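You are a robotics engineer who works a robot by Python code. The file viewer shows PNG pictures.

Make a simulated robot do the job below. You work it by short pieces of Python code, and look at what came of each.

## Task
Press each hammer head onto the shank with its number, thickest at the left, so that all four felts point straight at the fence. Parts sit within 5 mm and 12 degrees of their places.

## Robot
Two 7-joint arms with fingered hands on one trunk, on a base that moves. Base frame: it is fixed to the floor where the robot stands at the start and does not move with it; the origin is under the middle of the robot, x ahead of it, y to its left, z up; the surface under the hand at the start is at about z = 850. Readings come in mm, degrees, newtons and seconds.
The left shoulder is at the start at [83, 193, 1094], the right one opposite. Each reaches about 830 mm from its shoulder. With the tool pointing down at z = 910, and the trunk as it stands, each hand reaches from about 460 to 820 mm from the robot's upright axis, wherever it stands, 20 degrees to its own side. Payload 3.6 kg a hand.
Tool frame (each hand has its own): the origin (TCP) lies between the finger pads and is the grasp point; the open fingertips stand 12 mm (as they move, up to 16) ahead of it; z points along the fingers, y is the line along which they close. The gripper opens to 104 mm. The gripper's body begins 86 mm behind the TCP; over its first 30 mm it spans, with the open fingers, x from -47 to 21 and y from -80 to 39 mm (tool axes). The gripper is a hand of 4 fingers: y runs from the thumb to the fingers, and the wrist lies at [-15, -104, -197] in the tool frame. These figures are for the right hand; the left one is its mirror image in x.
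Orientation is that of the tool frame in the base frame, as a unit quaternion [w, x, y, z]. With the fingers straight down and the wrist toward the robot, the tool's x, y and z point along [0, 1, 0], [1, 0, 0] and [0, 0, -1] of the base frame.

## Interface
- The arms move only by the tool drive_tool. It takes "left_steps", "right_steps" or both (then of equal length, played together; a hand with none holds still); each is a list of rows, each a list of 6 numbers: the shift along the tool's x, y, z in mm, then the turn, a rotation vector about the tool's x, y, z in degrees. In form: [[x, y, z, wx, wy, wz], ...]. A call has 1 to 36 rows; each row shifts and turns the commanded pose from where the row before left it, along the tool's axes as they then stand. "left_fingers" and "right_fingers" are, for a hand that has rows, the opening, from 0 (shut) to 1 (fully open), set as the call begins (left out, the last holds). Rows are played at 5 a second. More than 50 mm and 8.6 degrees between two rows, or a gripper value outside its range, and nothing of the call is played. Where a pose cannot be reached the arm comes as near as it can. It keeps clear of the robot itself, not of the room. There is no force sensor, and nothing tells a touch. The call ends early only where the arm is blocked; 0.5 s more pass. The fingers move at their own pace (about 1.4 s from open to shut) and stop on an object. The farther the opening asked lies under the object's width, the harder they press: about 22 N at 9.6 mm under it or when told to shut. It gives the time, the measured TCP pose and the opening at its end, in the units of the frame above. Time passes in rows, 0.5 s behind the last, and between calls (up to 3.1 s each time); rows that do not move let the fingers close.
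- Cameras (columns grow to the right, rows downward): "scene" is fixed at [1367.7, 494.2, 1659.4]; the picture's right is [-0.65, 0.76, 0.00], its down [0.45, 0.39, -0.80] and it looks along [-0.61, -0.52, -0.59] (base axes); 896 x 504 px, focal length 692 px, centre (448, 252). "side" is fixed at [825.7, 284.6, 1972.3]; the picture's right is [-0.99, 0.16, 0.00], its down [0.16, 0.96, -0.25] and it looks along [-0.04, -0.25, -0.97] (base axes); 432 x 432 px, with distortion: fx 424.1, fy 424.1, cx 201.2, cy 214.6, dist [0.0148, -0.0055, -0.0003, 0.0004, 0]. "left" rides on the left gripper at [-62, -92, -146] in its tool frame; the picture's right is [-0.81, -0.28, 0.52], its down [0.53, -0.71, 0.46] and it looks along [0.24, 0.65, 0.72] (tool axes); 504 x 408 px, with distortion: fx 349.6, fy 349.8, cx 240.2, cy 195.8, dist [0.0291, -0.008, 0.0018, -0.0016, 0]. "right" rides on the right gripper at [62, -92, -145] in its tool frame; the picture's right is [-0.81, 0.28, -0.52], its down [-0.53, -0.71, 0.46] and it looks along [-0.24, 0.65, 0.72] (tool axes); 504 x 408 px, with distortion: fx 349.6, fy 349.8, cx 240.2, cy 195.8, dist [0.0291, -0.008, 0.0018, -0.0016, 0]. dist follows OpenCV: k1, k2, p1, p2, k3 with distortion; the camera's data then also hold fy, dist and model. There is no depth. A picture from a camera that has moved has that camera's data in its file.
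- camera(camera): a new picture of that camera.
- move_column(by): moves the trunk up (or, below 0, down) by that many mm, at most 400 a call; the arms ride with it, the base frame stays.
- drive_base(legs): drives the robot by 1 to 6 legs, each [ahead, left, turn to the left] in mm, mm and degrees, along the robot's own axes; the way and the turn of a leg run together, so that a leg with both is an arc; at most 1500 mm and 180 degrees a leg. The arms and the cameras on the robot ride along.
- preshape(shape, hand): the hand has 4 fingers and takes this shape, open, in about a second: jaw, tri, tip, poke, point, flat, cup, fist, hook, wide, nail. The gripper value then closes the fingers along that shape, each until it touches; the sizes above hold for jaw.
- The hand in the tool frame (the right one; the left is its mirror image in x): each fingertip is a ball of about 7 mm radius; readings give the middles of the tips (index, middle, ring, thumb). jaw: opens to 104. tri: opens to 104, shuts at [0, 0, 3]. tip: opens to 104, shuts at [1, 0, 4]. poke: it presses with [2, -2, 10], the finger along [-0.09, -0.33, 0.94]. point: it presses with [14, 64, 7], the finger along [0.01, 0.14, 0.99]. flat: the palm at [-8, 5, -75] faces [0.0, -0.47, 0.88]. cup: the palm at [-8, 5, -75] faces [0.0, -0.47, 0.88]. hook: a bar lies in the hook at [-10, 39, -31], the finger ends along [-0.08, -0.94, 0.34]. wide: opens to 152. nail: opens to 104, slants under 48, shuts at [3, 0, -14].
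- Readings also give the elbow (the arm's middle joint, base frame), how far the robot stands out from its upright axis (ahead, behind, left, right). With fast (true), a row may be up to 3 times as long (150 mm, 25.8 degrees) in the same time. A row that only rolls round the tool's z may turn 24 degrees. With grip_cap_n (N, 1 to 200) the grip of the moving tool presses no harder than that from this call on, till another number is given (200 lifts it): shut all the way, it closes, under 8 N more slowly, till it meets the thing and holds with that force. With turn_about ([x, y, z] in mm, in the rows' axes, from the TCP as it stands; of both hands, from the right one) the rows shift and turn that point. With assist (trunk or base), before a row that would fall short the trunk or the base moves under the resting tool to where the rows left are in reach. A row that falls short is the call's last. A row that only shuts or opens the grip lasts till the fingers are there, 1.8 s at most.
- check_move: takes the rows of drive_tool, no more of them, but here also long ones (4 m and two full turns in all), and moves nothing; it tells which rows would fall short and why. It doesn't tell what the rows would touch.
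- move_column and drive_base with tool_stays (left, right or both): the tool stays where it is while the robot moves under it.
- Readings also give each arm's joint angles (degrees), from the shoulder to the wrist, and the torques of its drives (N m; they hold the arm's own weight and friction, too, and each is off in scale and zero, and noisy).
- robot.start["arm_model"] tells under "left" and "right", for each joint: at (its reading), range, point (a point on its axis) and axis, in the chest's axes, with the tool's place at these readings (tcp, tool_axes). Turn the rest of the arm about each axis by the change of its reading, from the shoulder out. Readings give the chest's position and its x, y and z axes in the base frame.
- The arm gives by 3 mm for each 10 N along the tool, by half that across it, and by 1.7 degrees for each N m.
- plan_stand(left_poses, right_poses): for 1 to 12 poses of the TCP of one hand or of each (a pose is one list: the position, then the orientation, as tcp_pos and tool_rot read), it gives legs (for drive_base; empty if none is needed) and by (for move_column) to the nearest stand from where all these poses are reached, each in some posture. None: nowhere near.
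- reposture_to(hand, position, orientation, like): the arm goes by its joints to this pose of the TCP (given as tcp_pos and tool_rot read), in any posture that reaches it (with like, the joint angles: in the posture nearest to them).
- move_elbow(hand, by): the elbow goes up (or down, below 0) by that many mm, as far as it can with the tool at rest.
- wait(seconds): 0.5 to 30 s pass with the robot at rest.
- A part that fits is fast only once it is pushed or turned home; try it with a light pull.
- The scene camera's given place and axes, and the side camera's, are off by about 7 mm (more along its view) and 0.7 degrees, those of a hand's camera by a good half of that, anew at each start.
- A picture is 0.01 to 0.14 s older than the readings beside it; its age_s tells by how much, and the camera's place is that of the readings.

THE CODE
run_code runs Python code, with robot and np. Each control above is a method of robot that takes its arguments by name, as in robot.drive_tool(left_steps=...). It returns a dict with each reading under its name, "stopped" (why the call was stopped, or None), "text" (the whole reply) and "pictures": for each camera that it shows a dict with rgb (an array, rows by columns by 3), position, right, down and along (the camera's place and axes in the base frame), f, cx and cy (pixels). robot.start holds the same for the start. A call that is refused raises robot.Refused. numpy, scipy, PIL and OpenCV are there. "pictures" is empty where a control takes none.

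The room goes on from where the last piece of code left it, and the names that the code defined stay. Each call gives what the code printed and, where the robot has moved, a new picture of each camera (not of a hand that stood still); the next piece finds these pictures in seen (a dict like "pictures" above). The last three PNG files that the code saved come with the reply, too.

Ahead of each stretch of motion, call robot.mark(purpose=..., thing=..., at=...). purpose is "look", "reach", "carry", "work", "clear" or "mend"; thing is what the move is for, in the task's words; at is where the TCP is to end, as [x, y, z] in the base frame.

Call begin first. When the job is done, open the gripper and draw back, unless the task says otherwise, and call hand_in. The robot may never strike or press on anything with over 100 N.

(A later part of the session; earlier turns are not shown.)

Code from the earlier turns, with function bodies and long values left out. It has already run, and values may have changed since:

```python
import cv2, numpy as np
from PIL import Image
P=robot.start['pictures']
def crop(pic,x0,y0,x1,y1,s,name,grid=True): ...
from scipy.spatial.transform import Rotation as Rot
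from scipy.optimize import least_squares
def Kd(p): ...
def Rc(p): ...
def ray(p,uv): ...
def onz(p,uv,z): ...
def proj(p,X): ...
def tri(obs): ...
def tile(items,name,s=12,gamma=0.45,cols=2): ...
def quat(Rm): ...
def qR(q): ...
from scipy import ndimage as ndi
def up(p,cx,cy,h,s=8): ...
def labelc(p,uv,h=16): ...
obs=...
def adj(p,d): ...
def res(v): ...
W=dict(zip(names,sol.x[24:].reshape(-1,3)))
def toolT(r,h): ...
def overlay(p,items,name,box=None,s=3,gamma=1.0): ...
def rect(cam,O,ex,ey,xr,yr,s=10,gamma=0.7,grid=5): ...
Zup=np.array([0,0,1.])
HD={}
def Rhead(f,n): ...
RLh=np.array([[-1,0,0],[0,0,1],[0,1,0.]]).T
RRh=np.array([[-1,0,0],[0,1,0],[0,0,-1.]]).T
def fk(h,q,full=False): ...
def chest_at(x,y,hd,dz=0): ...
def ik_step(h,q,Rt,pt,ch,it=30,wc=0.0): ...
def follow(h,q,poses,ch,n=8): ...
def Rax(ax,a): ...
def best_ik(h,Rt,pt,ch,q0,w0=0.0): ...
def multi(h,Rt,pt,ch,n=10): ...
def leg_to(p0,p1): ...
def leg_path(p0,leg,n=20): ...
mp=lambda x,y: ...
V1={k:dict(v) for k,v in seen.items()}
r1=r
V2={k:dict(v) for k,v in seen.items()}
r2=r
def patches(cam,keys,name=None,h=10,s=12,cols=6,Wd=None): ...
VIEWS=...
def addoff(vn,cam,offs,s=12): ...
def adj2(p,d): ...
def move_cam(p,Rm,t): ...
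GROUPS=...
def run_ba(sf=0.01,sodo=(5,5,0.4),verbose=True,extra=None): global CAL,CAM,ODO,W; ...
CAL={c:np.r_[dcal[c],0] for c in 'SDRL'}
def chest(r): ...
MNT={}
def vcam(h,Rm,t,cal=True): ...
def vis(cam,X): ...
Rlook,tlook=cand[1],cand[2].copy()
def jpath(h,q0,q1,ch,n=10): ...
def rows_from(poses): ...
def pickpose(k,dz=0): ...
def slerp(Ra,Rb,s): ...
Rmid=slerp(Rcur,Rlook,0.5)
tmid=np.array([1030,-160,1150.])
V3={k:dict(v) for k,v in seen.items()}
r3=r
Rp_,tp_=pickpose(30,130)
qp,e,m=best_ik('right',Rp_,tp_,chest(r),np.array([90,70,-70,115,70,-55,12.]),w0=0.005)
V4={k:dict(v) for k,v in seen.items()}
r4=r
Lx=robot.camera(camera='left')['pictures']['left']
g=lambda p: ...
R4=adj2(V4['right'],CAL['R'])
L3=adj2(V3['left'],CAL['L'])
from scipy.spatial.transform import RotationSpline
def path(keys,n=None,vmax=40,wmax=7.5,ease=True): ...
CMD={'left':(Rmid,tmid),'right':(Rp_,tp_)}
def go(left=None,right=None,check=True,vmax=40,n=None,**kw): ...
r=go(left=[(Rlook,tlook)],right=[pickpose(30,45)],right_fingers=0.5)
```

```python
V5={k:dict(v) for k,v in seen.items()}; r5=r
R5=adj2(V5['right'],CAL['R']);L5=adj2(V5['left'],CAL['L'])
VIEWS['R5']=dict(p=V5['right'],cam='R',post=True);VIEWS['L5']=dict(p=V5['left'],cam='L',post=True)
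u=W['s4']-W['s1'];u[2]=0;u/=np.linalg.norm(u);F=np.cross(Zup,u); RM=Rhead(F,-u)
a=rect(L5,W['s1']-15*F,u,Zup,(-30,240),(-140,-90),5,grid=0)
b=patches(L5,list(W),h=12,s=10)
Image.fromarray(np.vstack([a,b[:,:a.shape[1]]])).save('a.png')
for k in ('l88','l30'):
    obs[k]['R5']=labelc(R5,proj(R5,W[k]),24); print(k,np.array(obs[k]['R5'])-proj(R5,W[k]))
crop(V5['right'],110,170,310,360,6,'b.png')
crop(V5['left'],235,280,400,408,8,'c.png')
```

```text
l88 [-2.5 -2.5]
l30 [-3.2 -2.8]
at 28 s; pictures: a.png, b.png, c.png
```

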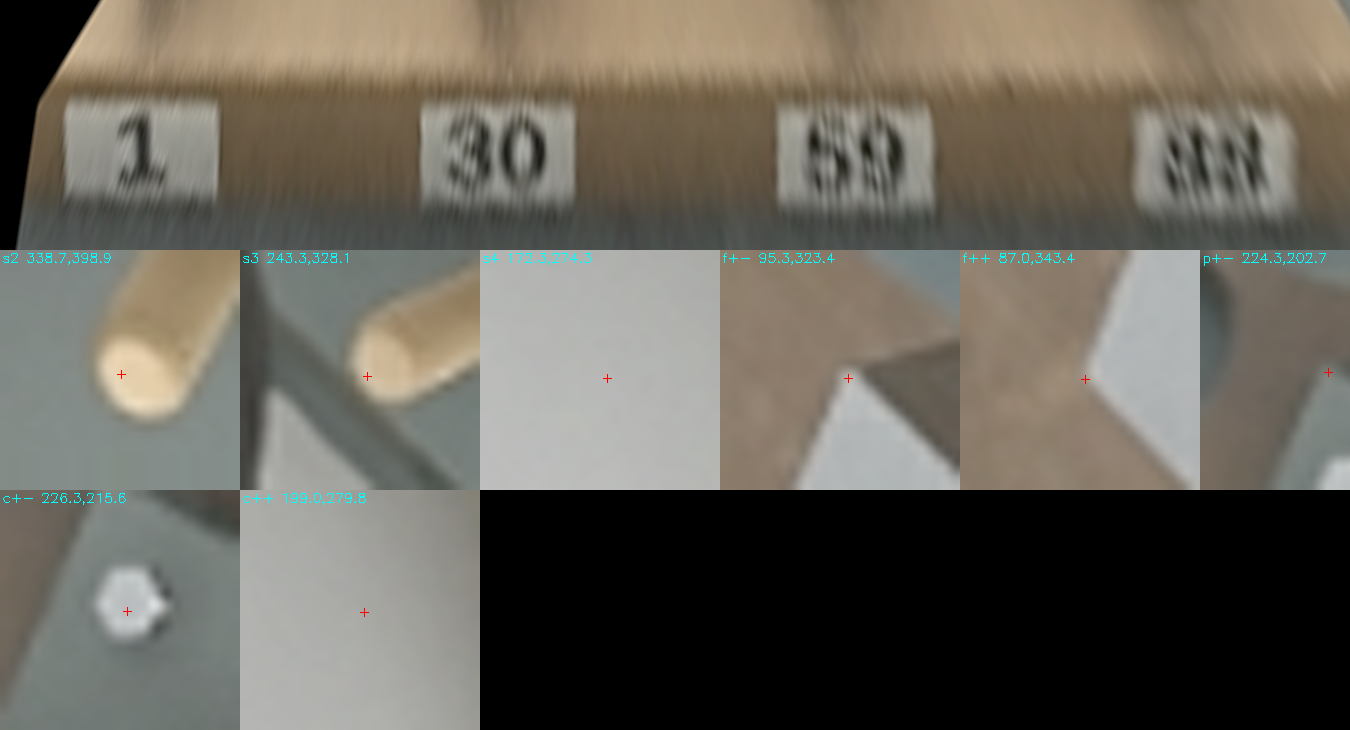

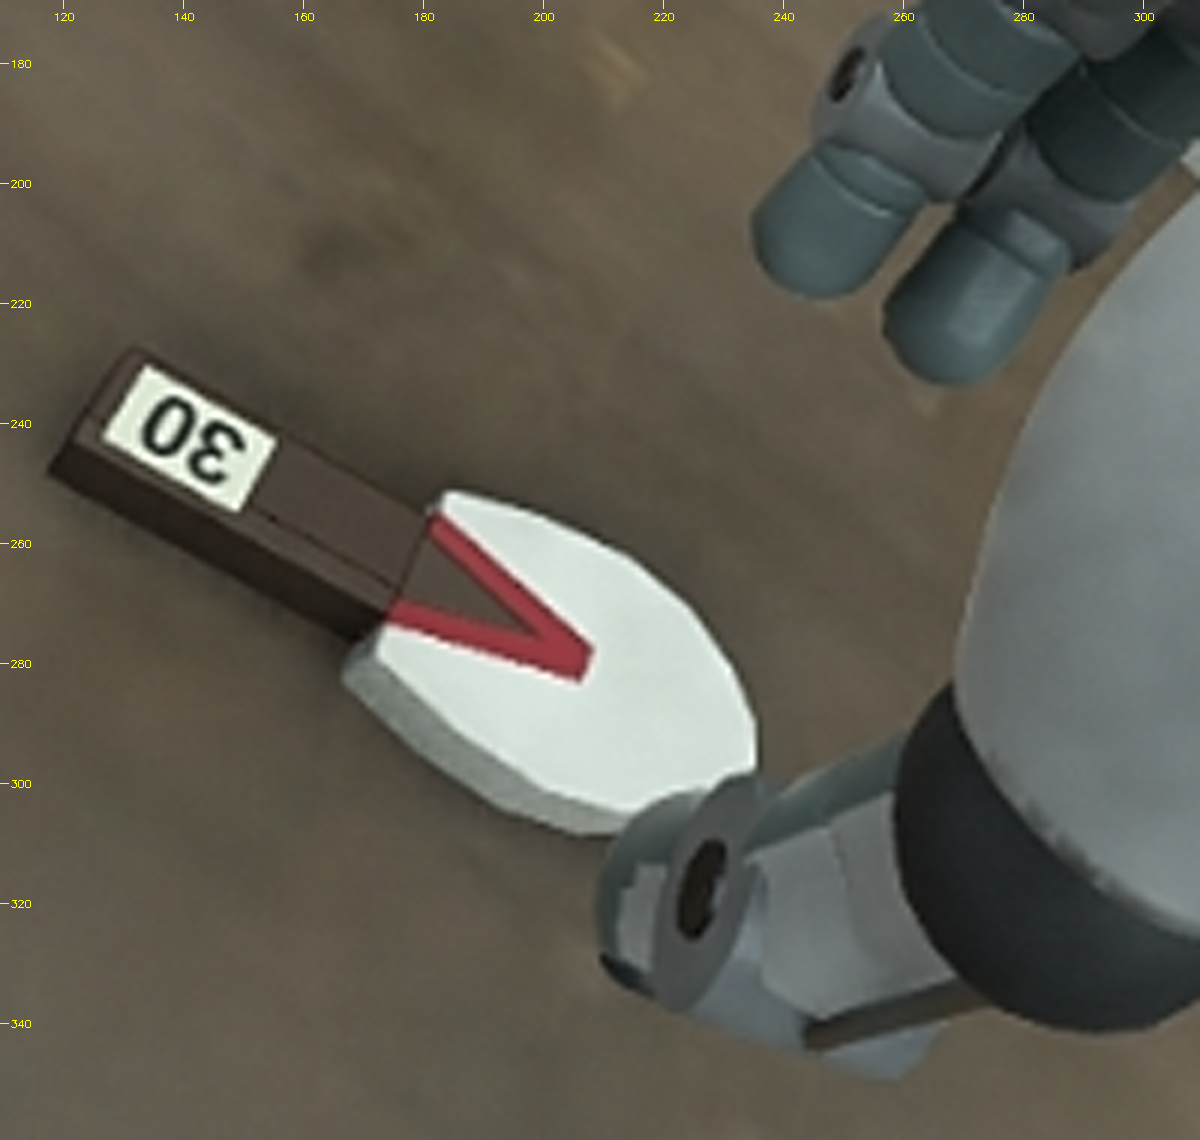

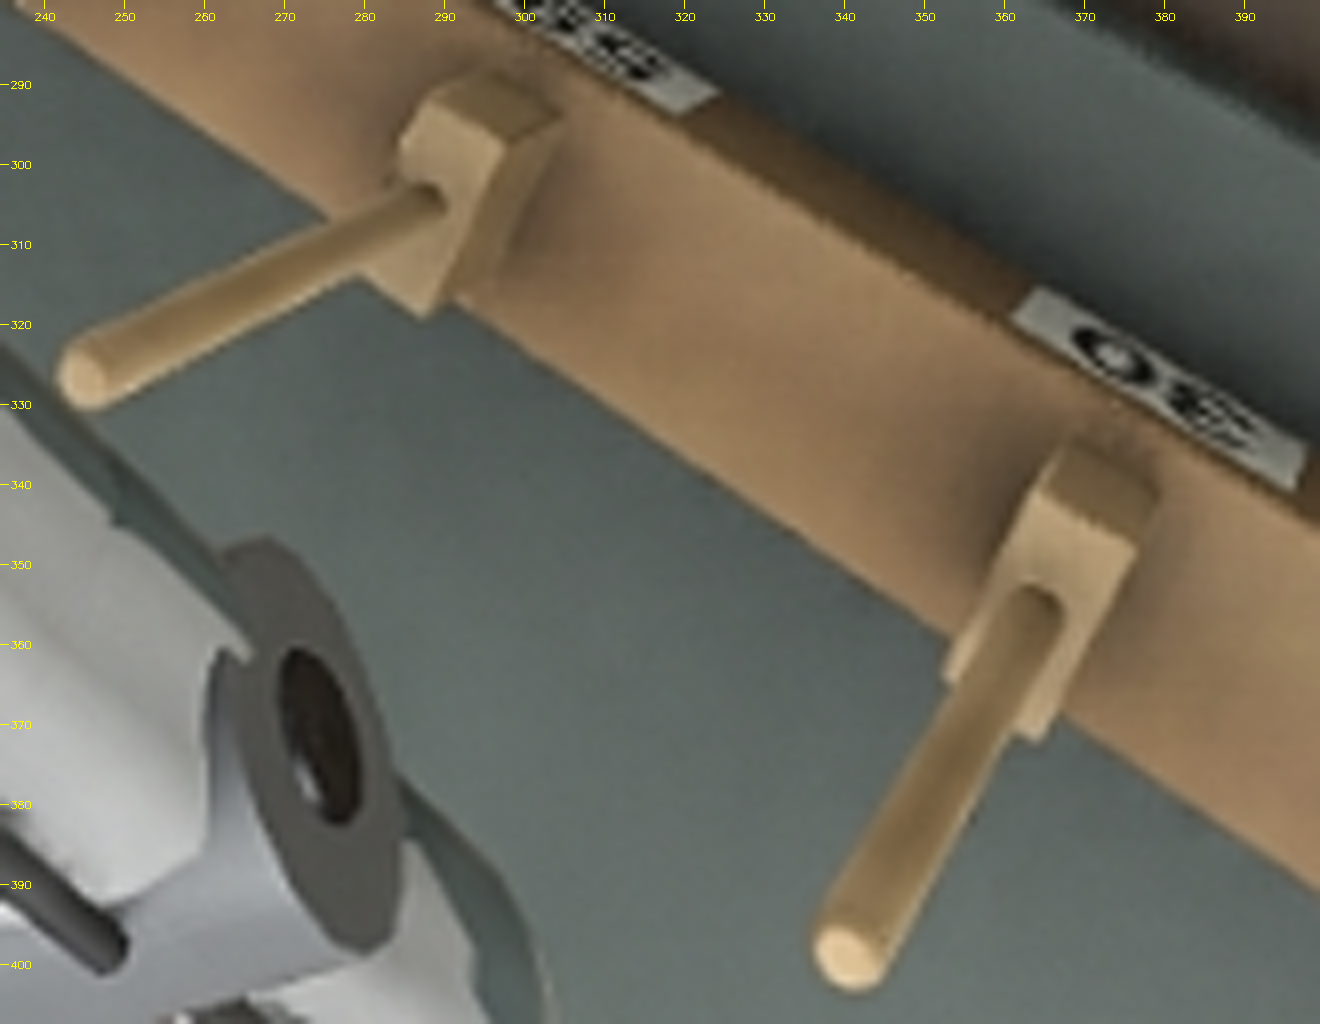

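```python
obs['s2']['L5']=(848/8+234.5,957/8+279.5); obs['s3']['L5']=(84/8+234.5,377/8+279.5)
addoff('L5',L5,{'f+-':(3,-12),'f++':(3,-2),'p+-':(0,-15),'c+-':(3,-9)},s=10)
NOM={'left':(np.array([-62,-92,-146.]),MNT['left'][1]),'right':(np.array([62,-92,-145.]),MNT['right'][1])}
# average the mount rotation and position over all readings so far
for h in ('left','right'):
    L=[(toolT(rr,h),V[h]) for rr,V in ((robot.start,P),(r1,V1),(r2,V2),(r3,V3),(r4,V4),(r5,V5)) if h in V and V[h]['position'] is not None]
    L=[(T,p) for T,p in L if np.linalg.norm(T[1]-p['position'])<200 and np.linalg.norm(T[1]-p['position'])>165]
    d=np.array([T[0].T@(p['position']-T[1]) for T,p in L]); print(h,d.mean(0),d.std(0),len(L))
    MNT[h]=(NOM[h][0],Rot.from_matrix([Rc(p)@T[0] for T,p in L]).mean().as_matrix())
def tcam(h,p=None):
    c=vcam(h,np.eye(3),np.zeros(3))
    if p is not None: c['rgb']=p['rgb']
    return c
ims=[]
for h,p,rr,box in (('right',V5['right'],r5,(220,180,300,250)),('right',V4['right'],r4,(235,150,315,220)),('left',V5['left'],r5,(170,150,250,220))):
    c=tcam(h,p); print(h,proj(c,rr[h+'_fingertips'][:2]))
    ims.append(overlay(p,[('ball',c,x,7,(255,0,0)) for x in rr[h+'_fingertips']],None,box,6,0.7))
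Image.fromarray(np.hstack(ims)).save('a.png')
```

```text
left [ -63.4  -92.6 -146.7] [0.8 0.7 0.6] 6
right [  61.8  -91.1 -144.7] [1.3 1.  0.6] 6
right [[242.  208.7]
 [264.8 223.3]]
right [[252.6 181.2]
 [273.4 192.9]]
left [[225.5 183.3]
 [203.8 197.2]]
at 28 s; pictures: a.png
```

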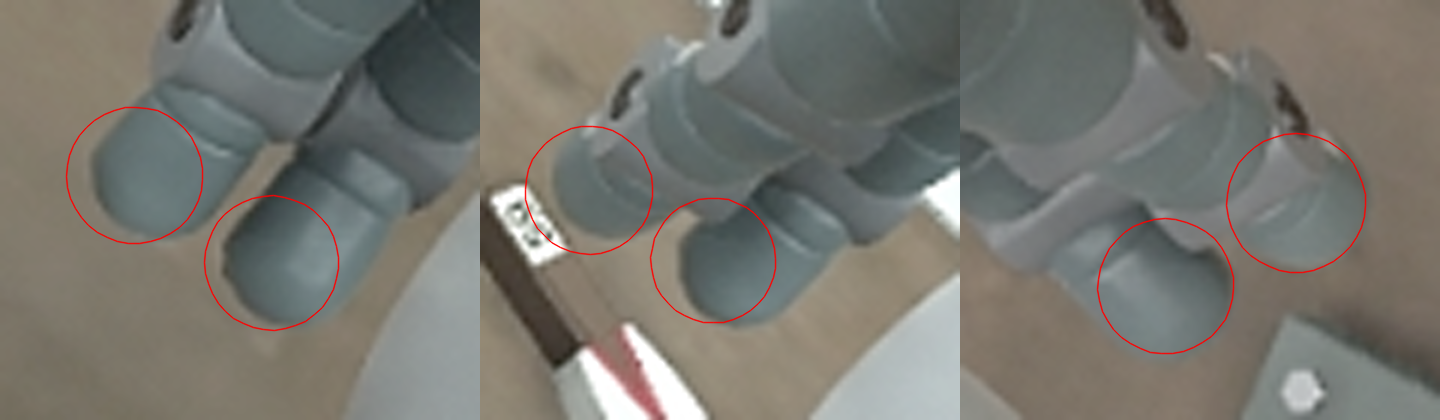

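```python
TIPOBS=[('right',r5['right_fingertips'][0],(246.0,207.8)),('right',r5['right_fingertips'][1],(268.3,222.5)),('right',r4['right_fingertips'][0],(257,181.2)),('right',r4['right_fingertips'][1],(278.3,193.4)),
('left',r5['left_fingertips'][0],(225.8,182.8)),('left',r5['left_fingertips'][1],(203.8,197.8))]
def extra(cal,cam,Z):
    out=[]
    for h,x,uv in TIPOBS:
        c=adj2(vcam(h,np.eye(3),np.zeros(3),cal=False),cal[h[0].upper()]); out+=list((proj(c,x)-uv)/1.0)
    out+=[(np.linalg.norm(Z['s4']-Z['s1'])-210)/0.3,(Z['l1'][2]-861.2)/2]
    return np.array(out)
import inspect
def run_ba(sf=0.01,sodo=(1,1,0.1),verbose=True,extra=extra,pn=0.8):
    global W,CAL,CAM,ODO,NZ
    names=[k for k in obs if len(obs[k])>1]; vn=list(VIEWS); hv=[v for v in vn if VIEWS[v]['cam'] in 'RL']
    sg={'S':[6,6,15,.6,.6,.6,sf],'D':[6,6,15,.6,.6,.6,sf],'R':[3,3,10,.35,.35,.35,sf],'L':[3,3,10,.35,.35,.35,sf]}
    def unpack(v):
        cal=dict(zip('SDRL',v[:28].reshape(4,7))); odo=v[28:31]; nz=dict(zip(hv,v[31:31+6*len(hv)].reshape(-1,6))); X=v[31+6*len(hv):].reshape(-1,3)
        Ro=Rax(Zup,odo[2]); c0=np.array([925,480,0.]); to=c0-Ro@c0+[odo[0],odo[1],0]
        cam={}
        for n in vn:
            w=VIEWS[n]; d=cal[w['cam']].copy()
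            if n in nz: d[:6]+=nz[n]
            cam[n]=adj2(w['p'],d)
            if not w['post']: cam[n]=move_cam(cam[n],Ro,to)
        return cal,odo,nz,cam,dict(zip(names,X))
    byv={n:[k for k in names if n in obs[k]] for n in vn}
    def res(v):
        cal,odo,nz,cam,Z=unpack(v); r=[]
        for n in vn:
            if byv[n]: r.append(((np.atleast_2d(proj(cam[n],[Z[k] for k in byv[n]]))-np.array([obs[k][n] for k in byv[n]]))/np.array([0.15 if k[0]=='l' else 0.35 for k in byv[n]])[:,None]).ravel())
        for c in cal: r.append(cal[c]/sg[c])
        r.append(odo/sodo)
        for n in nz: r.append(nz[n]/[pn,pn,pn,.06,.06,.06])
        for g in GROUPS:
            z=np.array([Z[k][2] for k in g if k in Z]); r.append((z-z.mean())/0.2)
        if extra: r.append(extra(cal,cam,Z))
        return np.concatenate(r)
    v0=np.r_[np.concatenate([CAL[c] for c in 'SDRL']),np.zeros(3+6*len(hv)),np.concatenate([W[k] for k in names])]
    s=least_squares(res,v0,loss='soft_l1',f_scale=2)
    CAL,ODO,NZ,CAM,Z=unpack(s.x); W.update(Z); sd=np.sqrt(np.diag(np.linalg.inv(s.jac.T@s.jac)))
    with np.printoptions(precision=2):
        print('cost',s.cost,'odo',ODO,sd[28:31])
        for i,c in enumerate('SDRL'): print(c,CAL[c],sd[7*i:7*i+7])
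        if verbose:
            for n in NZ: print(n,NZ[n])
    if verbose:
        for k in names: print(k,W[k],{n:round(float(np.linalg.norm(proj(CAM[n],W[k])-uv)),1) for n,uv in obs[k].items()})
run_ba()
Image.fromarray(np.vstack([rect(CAM[c],W['l30'],HD[30]['f'],np.cross(Zup,HD[30]['f']),(-15,75),(-18,18),16) for c in ('R5','R4')])).save('a.png')
```

```text
cost 51.51264259605955 odo [ 0.76 -0.43 -0.01] [0.85 0.79 0.05]
S [  0.6    4.54 -23.51   0.16  -0.01  -0.71   0.  ] [2.29 1.97 1.57 0.09 0.11 0.09 0.01]
D [ 3.16 -3.12  8.06  0.1  -0.1  -0.3   0.  ] [2.55 2.92 1.42 0.15 0.12 0.1  0.01]
R [ -3.2   -1.05 -11.83   0.05  -0.02   0.07   0.  ] [0.51 0.5  1.07 0.09 0.08 0.09 0.01]
L [ 1.15 -2.59  8.08 -0.04  0.15 -0.12 -0.  ] [0.51 0.52 0.9  0.09 0.08 0.09 0.01]
R [ 0.33 -0.48  0.32 -0.02 -0.02  0.02]
L [ 0.39 -0.12 -0.49 -0.01 -0.01  0.03]
R1 [-0.37 -0.07 -0.07  0.02  0.01 -0.03]
L1 [ 0.15 -0.06  0.41 -0.01 -0.01 -0.04]
R2 [ 0.18  0.24 -0.14 -0.01  0.01  0.04]
L2 [-0.55  0.82 -0.55  0.01  0.03  0.02]
R4 [-0.25 -0.39 -0.41 -0.01  0.01 -0.02]
L3 [ 0.49 -0.48  0.09  0.   -0.01 -0.02]
R5 [ 1.57  1.08  0.21  0.03 -0.03 -0.01]
L5 [ 0.07 -0.21  0.6   0.01 -0.01  0.01]
s1 [ 925.  -153.9  992.3] {'S': 0.1, 'D': 0.1, 'R': 0.3, 'L2': 0.2, 'L3': 0.1}
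s2 [ 994.8 -156.5  992.4] {'S': 0.0, 'D': 0.2, 'R': 0.4, 'L2': 0.3, 'L3': 0.3, 'L5': 0.3}
s3 [1064.6 -159.2  992.3] {'S': 0.4, 'D': 0.2, 'R': 0.3, 'L3': 0.6, 'L5': 0.3}
s4 [1134.7 -162.1  992.4] {'S': 0.2, 'D': 0.1, 'R': 0.2}
f-- [ 883.5  -81.6 1001.7] {'S': 0.0, 'D': 0.5, 'R': 0.1, 'L2': 0.2, 'L1': 0.1}
f-+ [ 884.5  -62.7 1001.7] {'S': 0.4, 'D': 0.3, 'R': 0.1, 'L2': 0.2, 'L1': 0.1}
f+- [1182.1  -94.  1001.7] {'S': 0.1, 'D': 0.1, 'L3': 0.1, 'L5': 0.2}
f++ [1182.7  -74.6 1001.8] {'S': 0.4, 'D': 0.2, 'L5': 0.1}
p-+ [870.  -52.1 862.6] {'S': 0.6, 'D': 0.1, 'R': 0.2, 'L': 0.1, 'L2': 0.2, 'L1': 0.1}
p-- [ 864.3 -195.9  862.7] {'D': 0.2, 'R': 0.4, 'R2': 0.2, 'L2': 0.1, 'L1': 0.2}
p+- [1192.1 -208.8  862.8] {'S': 0.3, 'D': 0.2, 'R': 0.7, 'L3': 0.2, 'L5': 0.4}
c-+ [ 879.4 -101.5  866.2] {'D': 0.3, 'R': 0.2, 'L': 0.0, 'L1': 0.3}
c-- [ 876.  -184.3  866.6] {'D': 0.3, 'R': 0.1, 'L2': 0.2, 'L1': 0.1, 'L3': 0.2}
c+- [1181.2 -196.8  866.3] {'S': 0.1, 'D': 0.2, 'R': 0.1, 'L3': 0.1, 'L5': 0.1}
c++ [1184.3 -114.1  865.6] {'S': 0.2, 'R': 0.4}
l1 [720.7  30.3 861.5] {'S': 0.1, 'R': 0.1, 'L': 0.1, 'D': 0.0, 'R2': 0.1, 'L1': 0.1, 'R1': 0.1}
l88 [585.9  -2.6 861.5] {'S': 0.1, 'R': 0.1, 'L': 0.1, 'D': 0.1, 'R2': 0.0, 'L1': 0.0, 'R1': 0.0, 'R4': 0.1, 'R5': 0.0}
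l30 [551.2 110.2 861.7] {'S': 0.1, 'L': 0.1, 'D': 0.0, 'R2': 0.0, 'L1': 0.1, 'R4': 0.0, 'R5': 0.0}
l59 [499.3 -62.7 861.5] {'S': 0.2, 'R': 0.0, 'D': 0.1, 'R2': 0.0, 'R1': 0.1, 'R4': 0.0}
e+ [ 814.9 -173.9  853.3] {'R': 0.3, 'D': 0.1, 'L': 0.1, 'R2': 0.4, 'L2': 0.2, 'L1': 0.1}
e- [ 395.8 -156.   853.3] {'R': 0.1, 'D': 0.4, 'S': 0.4, 'R2': 0.6}
g- [ 478.7 -171.3  853.2] {'R': 0.3, 'D': 0.8, 'S': 0.9, 'R2': 0.4}
g+ [ 730.4 -181.6  853.2] {'R': 0.1, 'D': 0.6, 'S': 0.7, 'R2': 0.3, 'L2': 0.7}
et [ 813.  -216.4 1115. ] {'D': 0.4, 'S': 0.1, 'R': 0.4, 'L2': 0.1}
at 28 s; pictures: a.png
```

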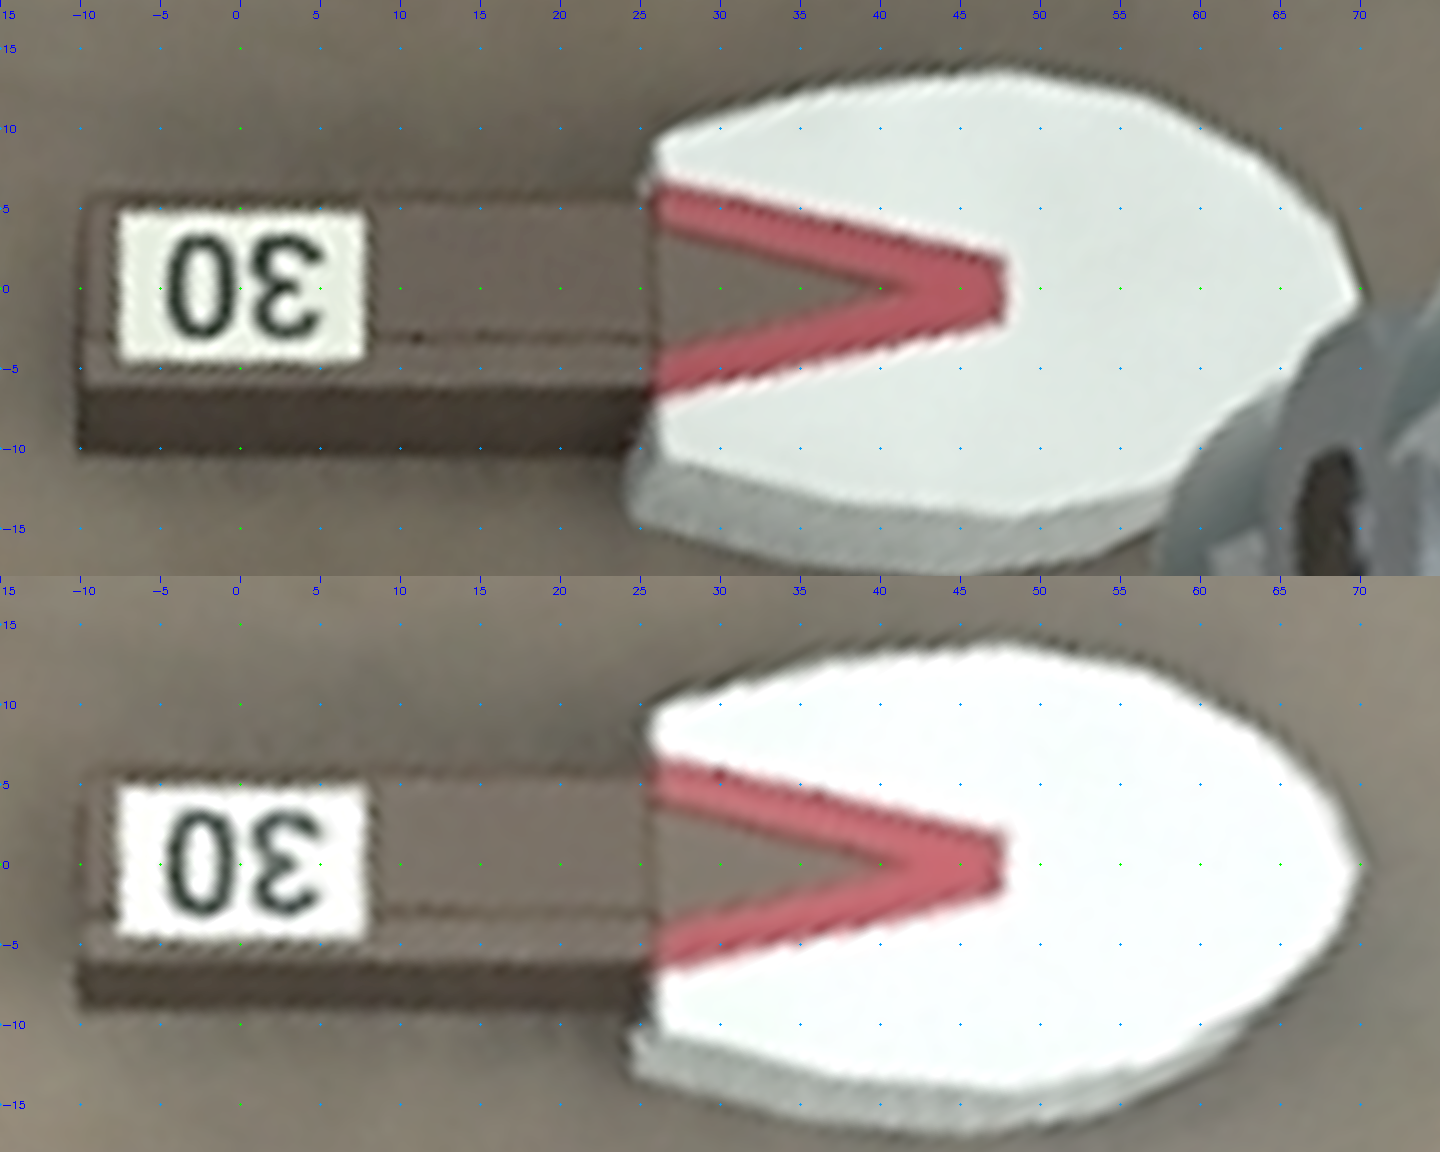

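```python
def true_tool(h,cam):
    c=tcam(h); Rm=Rc(cam).T@Rc(c); return Rm,cam['position']-Rm@c['position']
def corr(h,cam,target):
    """commanded pose that brings the true tool (seen by cam) to target"""
    Rt,tt=true_tool(h,cam); Rc_,tc=CMD[h]
    return (target[0]@Rt.T@Rc_, tc+(target[1]-tt))
Rt,tt=true_tool('right',CAM['R5']); print('true',tt,'cmd',CMD['right'][1],np.degrees(Rot.from_matrix(Rt@CMD['right'][0].T).as_rotvec()))
Rt,tt=true_tool('left',CAM['L5']); print('true',tt,'cmd',CMD['left'][1],np.degrees(Rot.from_matrix(Rt@CMD['left'][0].T).as_rotvec()))
for k in HD: HD[k]['lab']=W['l%d'%k].copy()
HD[30]['f']=Rax(Zup,-0.3)@HD[30]['f']
GR={1:50,30:48,59:46.5,88:45}; GL=10.0; ZT=851.4
def pickpose(k,dz=0): return Rhead(HD[k]['f'],Zup)@RRh@Rax([1,0,0],-1.0), np.r_[(HD[k]['lab']+GR[k]*HD[k]['f'])[:2],ZT+10.3+dz]
Rk,tk=pickpose(30); print('tips z',[(Rk@np.array(x)+tk)[2] for x in ([0,21,4.2],[0,-21,3.2])])
u=W['s4']-W['s1'];u[2]=0;u/=np.linalg.norm(u);F=np.cross(Zup,u); RM=Rhead(F,-u)
pH=np.array([830,0,1070.])
preH=(RM@RLh,pH+[0,0,70]-20*F)
tgt=corr('right',CAM['R5'],pickpose(30)); print(tgt[1])
ps=path([CMD['left'],(slerp(CMD['left'][0],preH[0],0.5),np.array([960,-120,1110.])),preH]); print(len(ps))
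print(robot.check_move(left_steps=rows_from(ps))['text'])
```

```text
true [502.1 103.1 906. ] cmd [502.1 103.5 906. ] [ 0.  -0.1  0. ]
true [1056.1 -211.9 1054.2] cmd [1057.1 -211.6 1053.8] [ 0.1  0.2 -0.1]
tips z [np.float64(857.8671402155261), np.float64(858.1339868403165)]
[503.6 104.1 861.7]
23
every row is in reach
left fingertips at the last pose, as now bent (base frame): [[771.0, -9.0, 1136.0], [770.0, -27.0, 1135.0], [835.0, -46.0, 1194.0], [889.0, -23.0, 1138.0]]
at 28 s; pictures: scene, side
```

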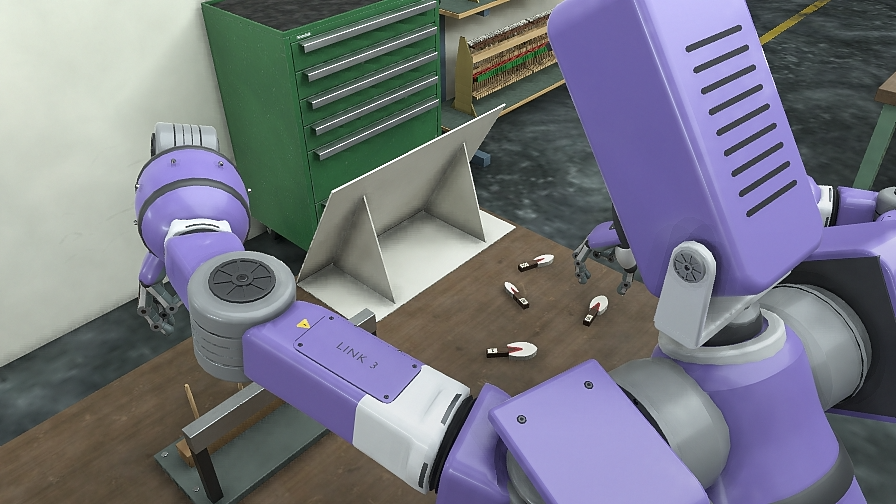

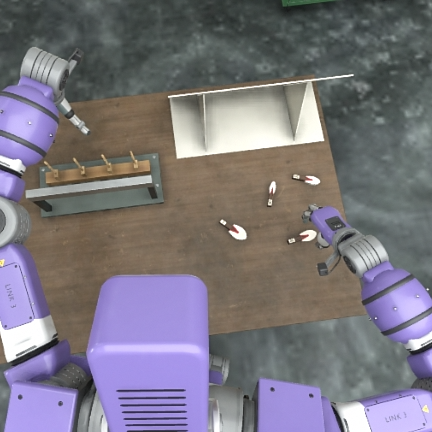

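```python
robot.mark(purpose='reach',thing='hammer head 30',at=[float(x) for x in tgt[1]])
r=go(right=[tgt],n=4,right_fingers=0.42); V6a=r['pictures']; r6a=r
def grip(h,v,**kw):
    rr=robot.drive_tool(**{h+'_steps':[[0]*6],h+'_fingers':v},**kw)
    print(h,'grip t',rr['time'],'gap',rr[h+'_finger_gap'],'tips',rr[h+'_fingertips'],'tcp',rr[h+'_tcp_pos'],rr['stopped']); return rr
r=grip('right',0.19); V6=r['pictures']; r6=r
crop(V6['right'],110,160,310,330,6,'a.png')
```

```text
rows 4 stopped None t 29.2 []
right tcp [503.6 104.  861.8] cmd [503.6 104.1 861.7] rot err [ 0.1  0.4 -0.2] gap 44.0 q [ 75.  74. -67. 111.  63. -41.  16.]
   tips [[7.8, 29.2, 4.0], [-9.6, 29.1, 5.2], [-25.5, -6.3, -54.4], [-0.1, -30.4, 3.2]]
right grip t 30.5 gap 24.6 tips [[8.7, 19.6, 3.9], [-8.7, 20.0, 3.3], [-24.4, -7.0, -62.3], [1.7, -17.0, 1.9]] tcp [503.7, 103.8, 861.4] None
Traceback (most recent call last):
  File "code35", line 8, in <module>
    crop(V6['right'],110,160,310,330,6,'a.png')
         ~~^^^^^^^^^
KeyError: 'right'
at 30 s; pictures: scene, right, side
```

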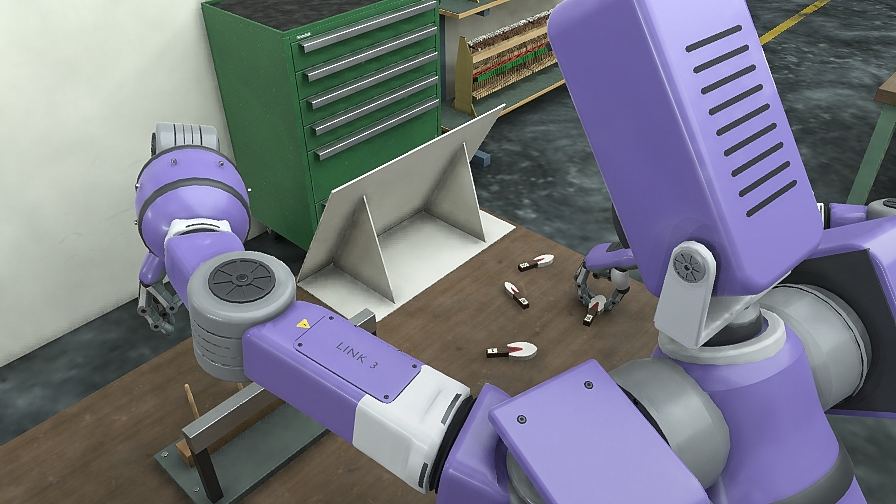

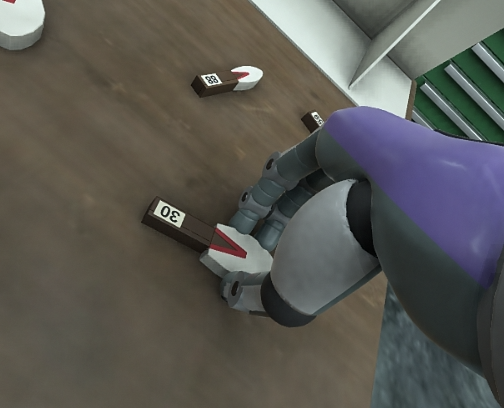

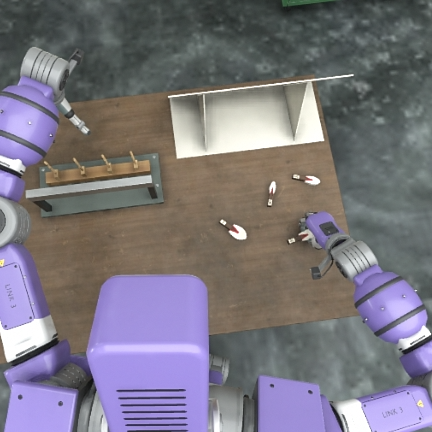

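```python
V6=dict(seen)
TH=5.0
FL={1:(48,17.),30:(44,14.),59:(40,11.),88:(36,8.)}
FR=np.array([0,.25,.5,.7,.85,.96,1.]); FW=np.array([.7,.92,1.,.87,.6,.3,0.])
def felt(k):
    L,w=FL[k]; up_=np.stack([14+FR*L,FW*w],1); return np.vstack([up_,(up_*[1,-1])[-2::-1]])
def wedge(k):
    L,w=FL[k]; b={1:7.8,30:6.5,59:5.0,88:3.7}[k]; e={1:2.3,30:2.0,59:1.6,88:1.2}[k]
    return np.array([[14,b],[14+L/2,e],[14+L/2,-e],[14,-b]])
def head_wire(k):
    out=[]
    for n in (TH,-TH):
        fe=felt(k); out.append(np.c_[np.vstack([fe,fe[:1]]),np.full(len(fe)+1,n)])
        out.append(np.array([[14,6,n],[-22,6,n],[-22,-6,n],[14,-6,n]]))
    for x,y in ((-22,6),(-22,-6),(14,FL[k][1]*.7),(14,-FL[k][1]*.7),(14+FL[k][0],0)): out.append(np.array([[x,y,TH],[x,y,-TH]]))
    return out
def head_edges(k,side,which=('label','wedge','felt')):
    """segments (A,B,bright-side direction in 3D) on the face n=side*TH"""
    E=[]; n=side*TH
    def poly(Pp,sign,closed,nn,tag):
        c=Pp.mean(0)
        for a,b in zip(Pp,np.vstack([Pp[1:],Pp[:1]])) if closed else zip(Pp[:-1],Pp[1:]):
            d=(b-a)/np.linalg.norm(b-a); m=np.array([-d[1],d[0]]); m*=np.sign(m@(c-(a+b)/2))*sign
            E.append((np.r_[a,nn],np.r_[b,nn],np.r_[m,0],tag))
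    if 'label' in which: poly(np.array([[-20,-5],[-4,-5],[-4,5],[-20,5.]]),1,True,n+side*.1,'label')
    if 'wedge' in which: poly(wedge(k),-1,False,n+side*.1,'wedge')
    if 'felt' in which: poly(felt(k),1,False,n,'felt')
    return E
def silhouette(k,side,cpos):
    """felt outline edges against the background: near-face edge where the rim faces away, far-face edge where it faces the camera"""
    E=[]
    for a,b,m,tag in head_edges(k,side,('felt',)):
        if (cpos-a)@(-m)>0: E.append((a*[1,1,-1],b*[1,1,-1],m,'far'))
        else: E.append((a,b,m,'felt'))
    return E
def sample_edges(E,step=1.2,trim=0.8):
    X=[];T=[];N=[];tg=[]
    for a,b,m,tag in E:
        L=np.linalg.norm(b-a); d=(b-a)/L
        for s in np.linspace(trim,L-trim,max(1,int((L-2*trim)/step)+1)): X.append(a+d*s);T.append(d);N.append(m);tg.append(tag)
    return np.array(X),np.array(T),np.array(N),np.array(tg)
def find_edges(cam,Xw,Tw,Nw,R_,chan,mask=None,gmin=8):
    uv=np.atleast_2d(proj(cam,Xw)); t=np.atleast_2d(proj(cam,Xw+Tw*.1))-uv; t/=np.linalg.norm(t,axis=1)[:,None]; nrm=np.stack([-t[:,1],t[:,0]],1)
    nrm*=np.sign(((np.atleast_2d(proj(cam,Xw+Nw*.1))-uv)*nrm).sum(1))[:,None]
    ss=np.arange(-R_-1.5,R_+1.51,.25); prof=0
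    for dt in (-.7,0,.7):
        q=(uv[:,None]+nrm[:,None]*ss[None,:,None]+t[:,None]*dt).astype(np.float32)
        prof=prof+cv2.remap(chan,q[...,0],q[...,1],cv2.INTER_CUBIC)/3
    g=ndi.gaussian_filter1d(prof,2.0,axis=1,order=1)*4
    inner=np.abs(ss)<=R_; gi=np.where(inner[None],g,-1e9); j=gi.argmax(1); i=np.arange(len(j))
    a,b,c=g[i,j-1],g[i,j],g[i,j+1]; ok=(b>gmin)&(b>=a)&(b>=c)
    off=ss[j]+.25*.5*(a-c)/np.minimum(a-2*b+c,-1e-6)
    H,Wd=chan.shape; ok&=(uv[:,0]>3)&(uv[:,0]<Wd-4)&(uv[:,1]>3)&(uv[:,1]<H-4)
    if mask is not None: ok&=mask[np.clip(uv[:,1].round().astype(int),0,H-1),np.clip(uv[:,0].round().astype(int),0,Wd-1)]>0
    return uv+nrm*off[:,None],nrm,ok,b
def gchan(p): return p['rgb'][...,1].astype(np.float32)
def fit_head(views,k,T0,radii=(4,2.5,1.5,1.2),prior=None,verbose=True):
    """views: (cam,side,which,mask); T0=(R,t) head->frame of the cams"""
    Rm,t=T0; bias=np.zeros(len(views))
    for R_ in radii:
        data=[]
        for cam,side,which,mask in views:
            E=head_edges(k,side,[w for w in which if w!='sil'])
            if 'sil' in which: E+=silhouette(k,side,Rm.T@(cam['position']-t))
            X,T_,N,tg=sample_edges(E); e,nrm,ok,gs=find_edges(cam,X@Rm.T+t,T_@Rm.T,N@Rm.T,R_,gchan(cam),mask)
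            data.append((cam,X[ok],e[ok],nrm[ok],tg[ok]))
        def pose(v): return Rm@Rot.from_rotvec(np.radians(v[3:6])).as_matrix(),t+Rm@v[:3]
        def res(v):
            R2,t2=pose(v); r_=[((np.atleast_2d(proj(c,X@R2.T+t2))-e)*nrm).sum(1)+v[6+i] for i,(c,X,e,nrm,tg) in enumerate(data)]
            r_=np.concatenate(r_)/0.25
            pr=prior(R2,t2) if prior else np.r_[(t2-T0[1])/5,np.degrees(Rot.from_matrix(T0[0].T@R2).as_rotvec())/6]
            return np.r_[r_,pr,v[6:]/0.3]
        s=least_squares(res,np.r_[np.zeros(6),bias],loss='cauchy',f_scale=max(1.5,R_*1.2)); bias=s.x[6:]; Rm,t=pose(s.x)
    n=sum(len(d[1]) for d in data); sd=np.sqrt(np.diag(np.linalg.inv(s.jac.T@s.jac)))
    if verbose:
        with np.printoptions(precision=2): print('fit n',[len(d[1]) for d in data],'med px',round(float(np.median(np.abs(s.fun[:n]))*.25),2),'bias',bias,'sd',sd[:6])
    fit_head.data=data
    return Rm,t
def show_head(cam,k,T,name=None,box=None,s=7,gamma=.7,extra=()):
    if box is None:
        uv=proj(cam,np.vstack(head_wire(k))@T[0].T+T[1]); c=(uv.min(0)+uv.max(0))/2; hh=int((uv.max(0)-uv.min(0)).max()/2+15)
        box=(max(0,int(c[0])-hh),max(0,int(c[1])-hh),min(504,int(c[0])+hh),min(408,int(c[1])+hh))
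    tt=np.linspace(0,2*np.pi,24); hole=np.c_[3*np.cos(tt),6+0*tt,3*np.sin(tt)]
    return overlay(cam,[('line',cam,w@T[0].T+T[1],(0,255,0)) for w in head_wire(k)]+[('line',cam,hole@T[0].T+T[1],(255,255,0))]+list(extra),name,box,s,gamma)
def rel(T,Rn):
    return 'pos %s rot %s'%(np.round(T[1],2).tolist(),np.round(np.degrees(Rot.from_matrix(Rn.T@T[0]).as_rotvec()),2).tolist())
# check on the table picture first (world frame)
T0=(Rhead(HD[30]['f'],Zup),W['l30']+12*HD[30]['f']-[0,0,5.1])
T=fit_head([(CAM['R5'],1,('label','wedge','sil'),None)],30,T0); print('table',rel(T,T0[0]),T0[1]); a=show_head(CAM['R5'],30,T,'a.png')
cR=tcam('right',V6['right'])
T0=(RRh.T,np.array([36,0.5,5.3])); TR=fit_head([(cR,1,('label','wedge'),None)],30,T0,radii=(6,4,2.5,1.5,1.2)); print('in hand',rel(TR,RRh.T))
show_head(cR,30,TR,'b.png',extra=[('ball',cR,x,7,(255,0,0)) for x in r6['right_fingertips']]);
```

```text
fit n [150] med px 0.18 bias [0.37] sd [0.13 0.42 0.75 0.5  0.6  0.36]
table pos [539.3, 108.47, 856.42] rot [-0.95, -1.4, -0.68] [539.3 108.6 856.6]
fit n [81] med px 0.11 bias [0.65] sd [0.22 0.51 0.73 0.59 0.79 0.53]
in hand pos [36.51, 1.0, 7.14] rot [-0.84, 0.77, 3.38]
at 30 s; pictures: a.png, b.png
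```

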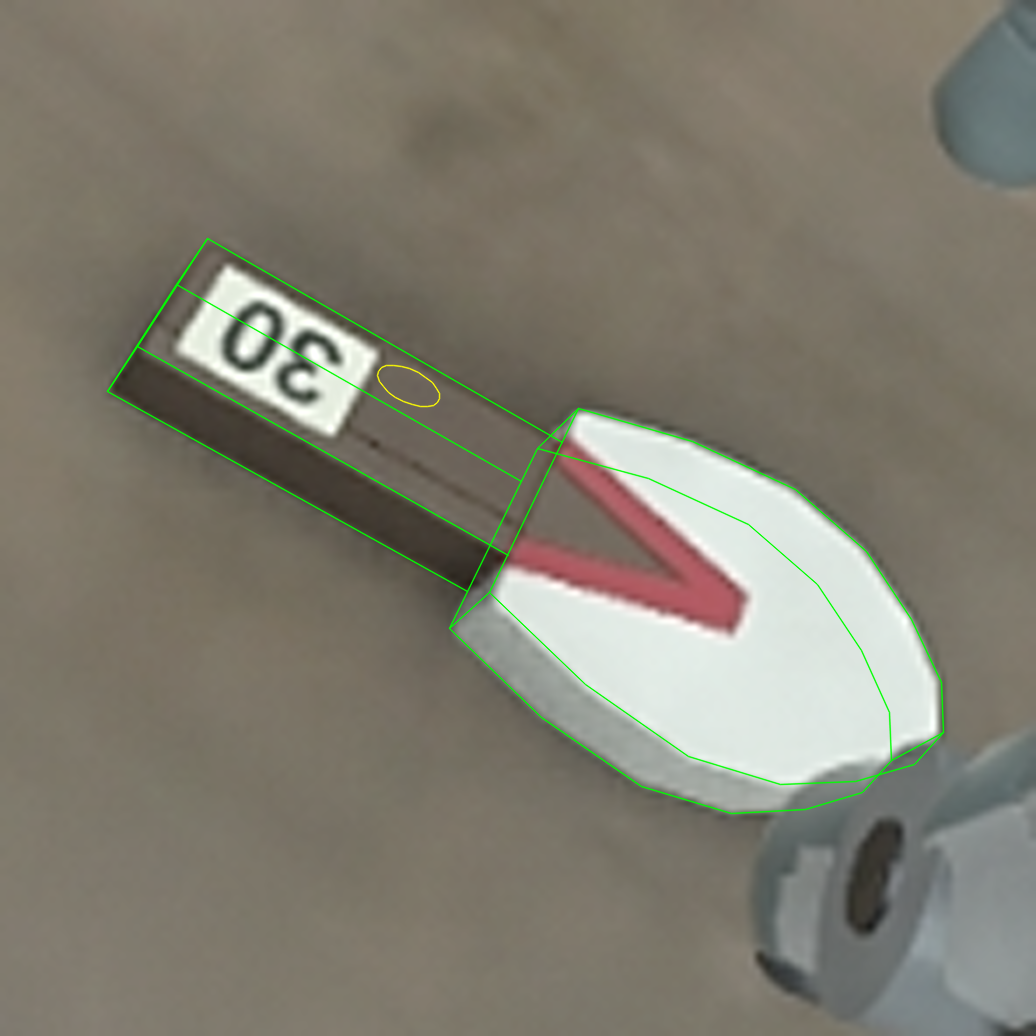

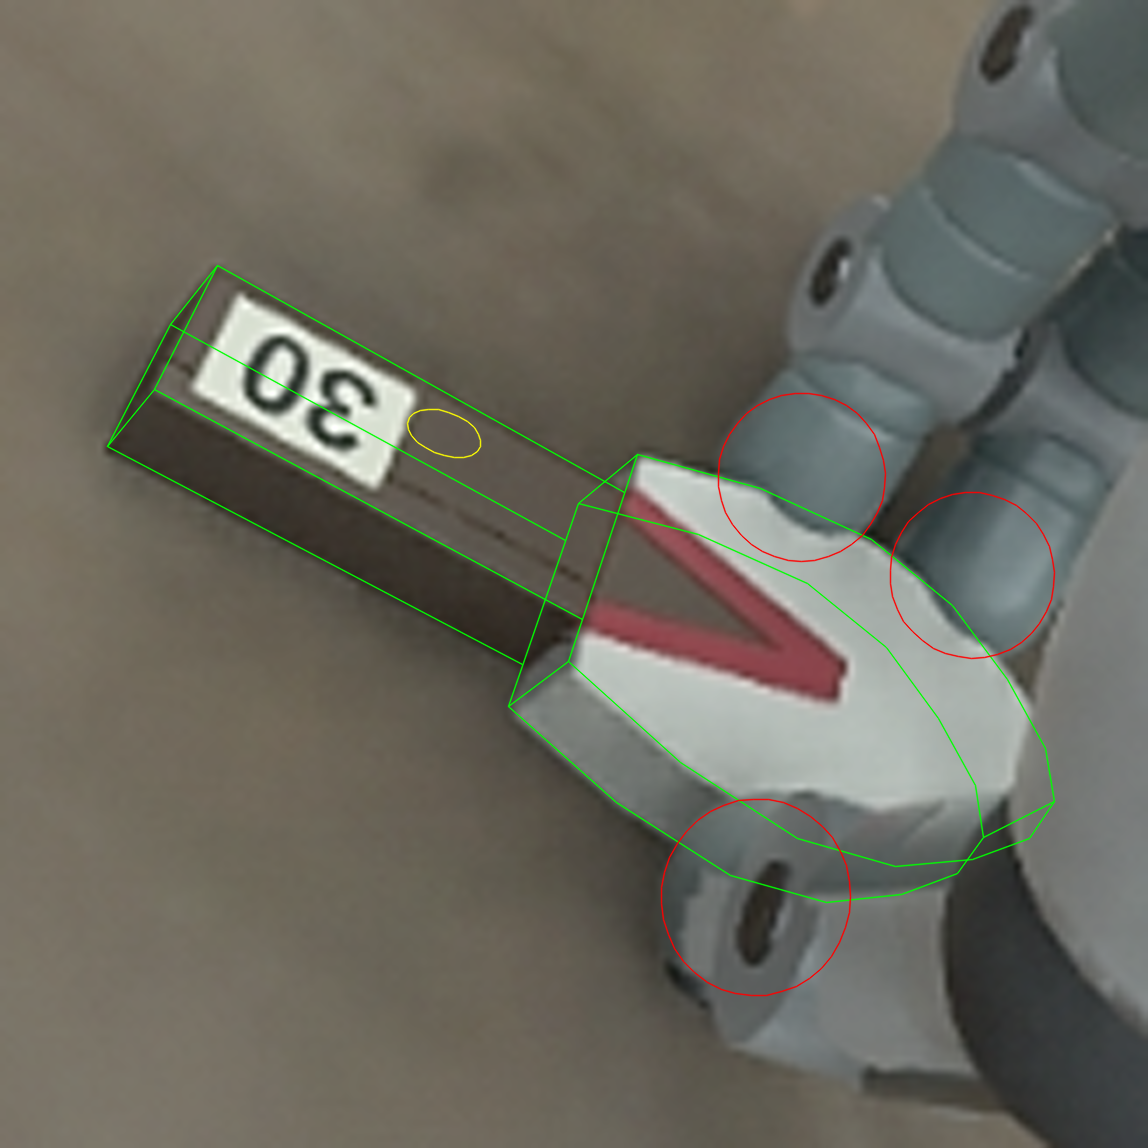

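```python
robot.mark(purpose='carry',thing='hammer head 30',at=[float(x) for x in pH+38*F])
r=go(right=[(CMD['right'][0],CMD['right'][1]+[3,0,45])],n=4)
p=robot.camera(camera='right')['pictures']['right']; cR=tcam('right',p)
TR=fit_head([(cR,1,('label','wedge'),None)],30,TR,radii=(6,4,2.5,1.5,1.2)); print('in hand',rel(TR,RRh.T))
show_head(cR,30,TR,'b.png',s=5,extra=[('ball',cR,x,7,(255,0,0)) for x in r['right_fingertips']]);
```

```text
rows 4 stopped None t 31.8 []
right tcp [505.8 103.9 906.3] cmd [506.6 104.1 906.7] rot err [-0.   0.3 -0.2] gap 25.6 q [ 83.  76. -69. 115.  68. -46.  16.]
   tips [[8.2, 18.8, 2.8], [-8.7, 20.0, 3.3], [-24.8, -5.0, -65.8], [0.2, -17.7, 1.6]]
fit n [80] med px 0.09 bias [0.64] sd [0.23 0.51 0.75 0.6  0.78 0.52]
in hand pos [36.32, 0.73, 7.33] rot [-0.36, 1.08, 3.28]
at 32 s; pictures: scene, right, side, b.png
```

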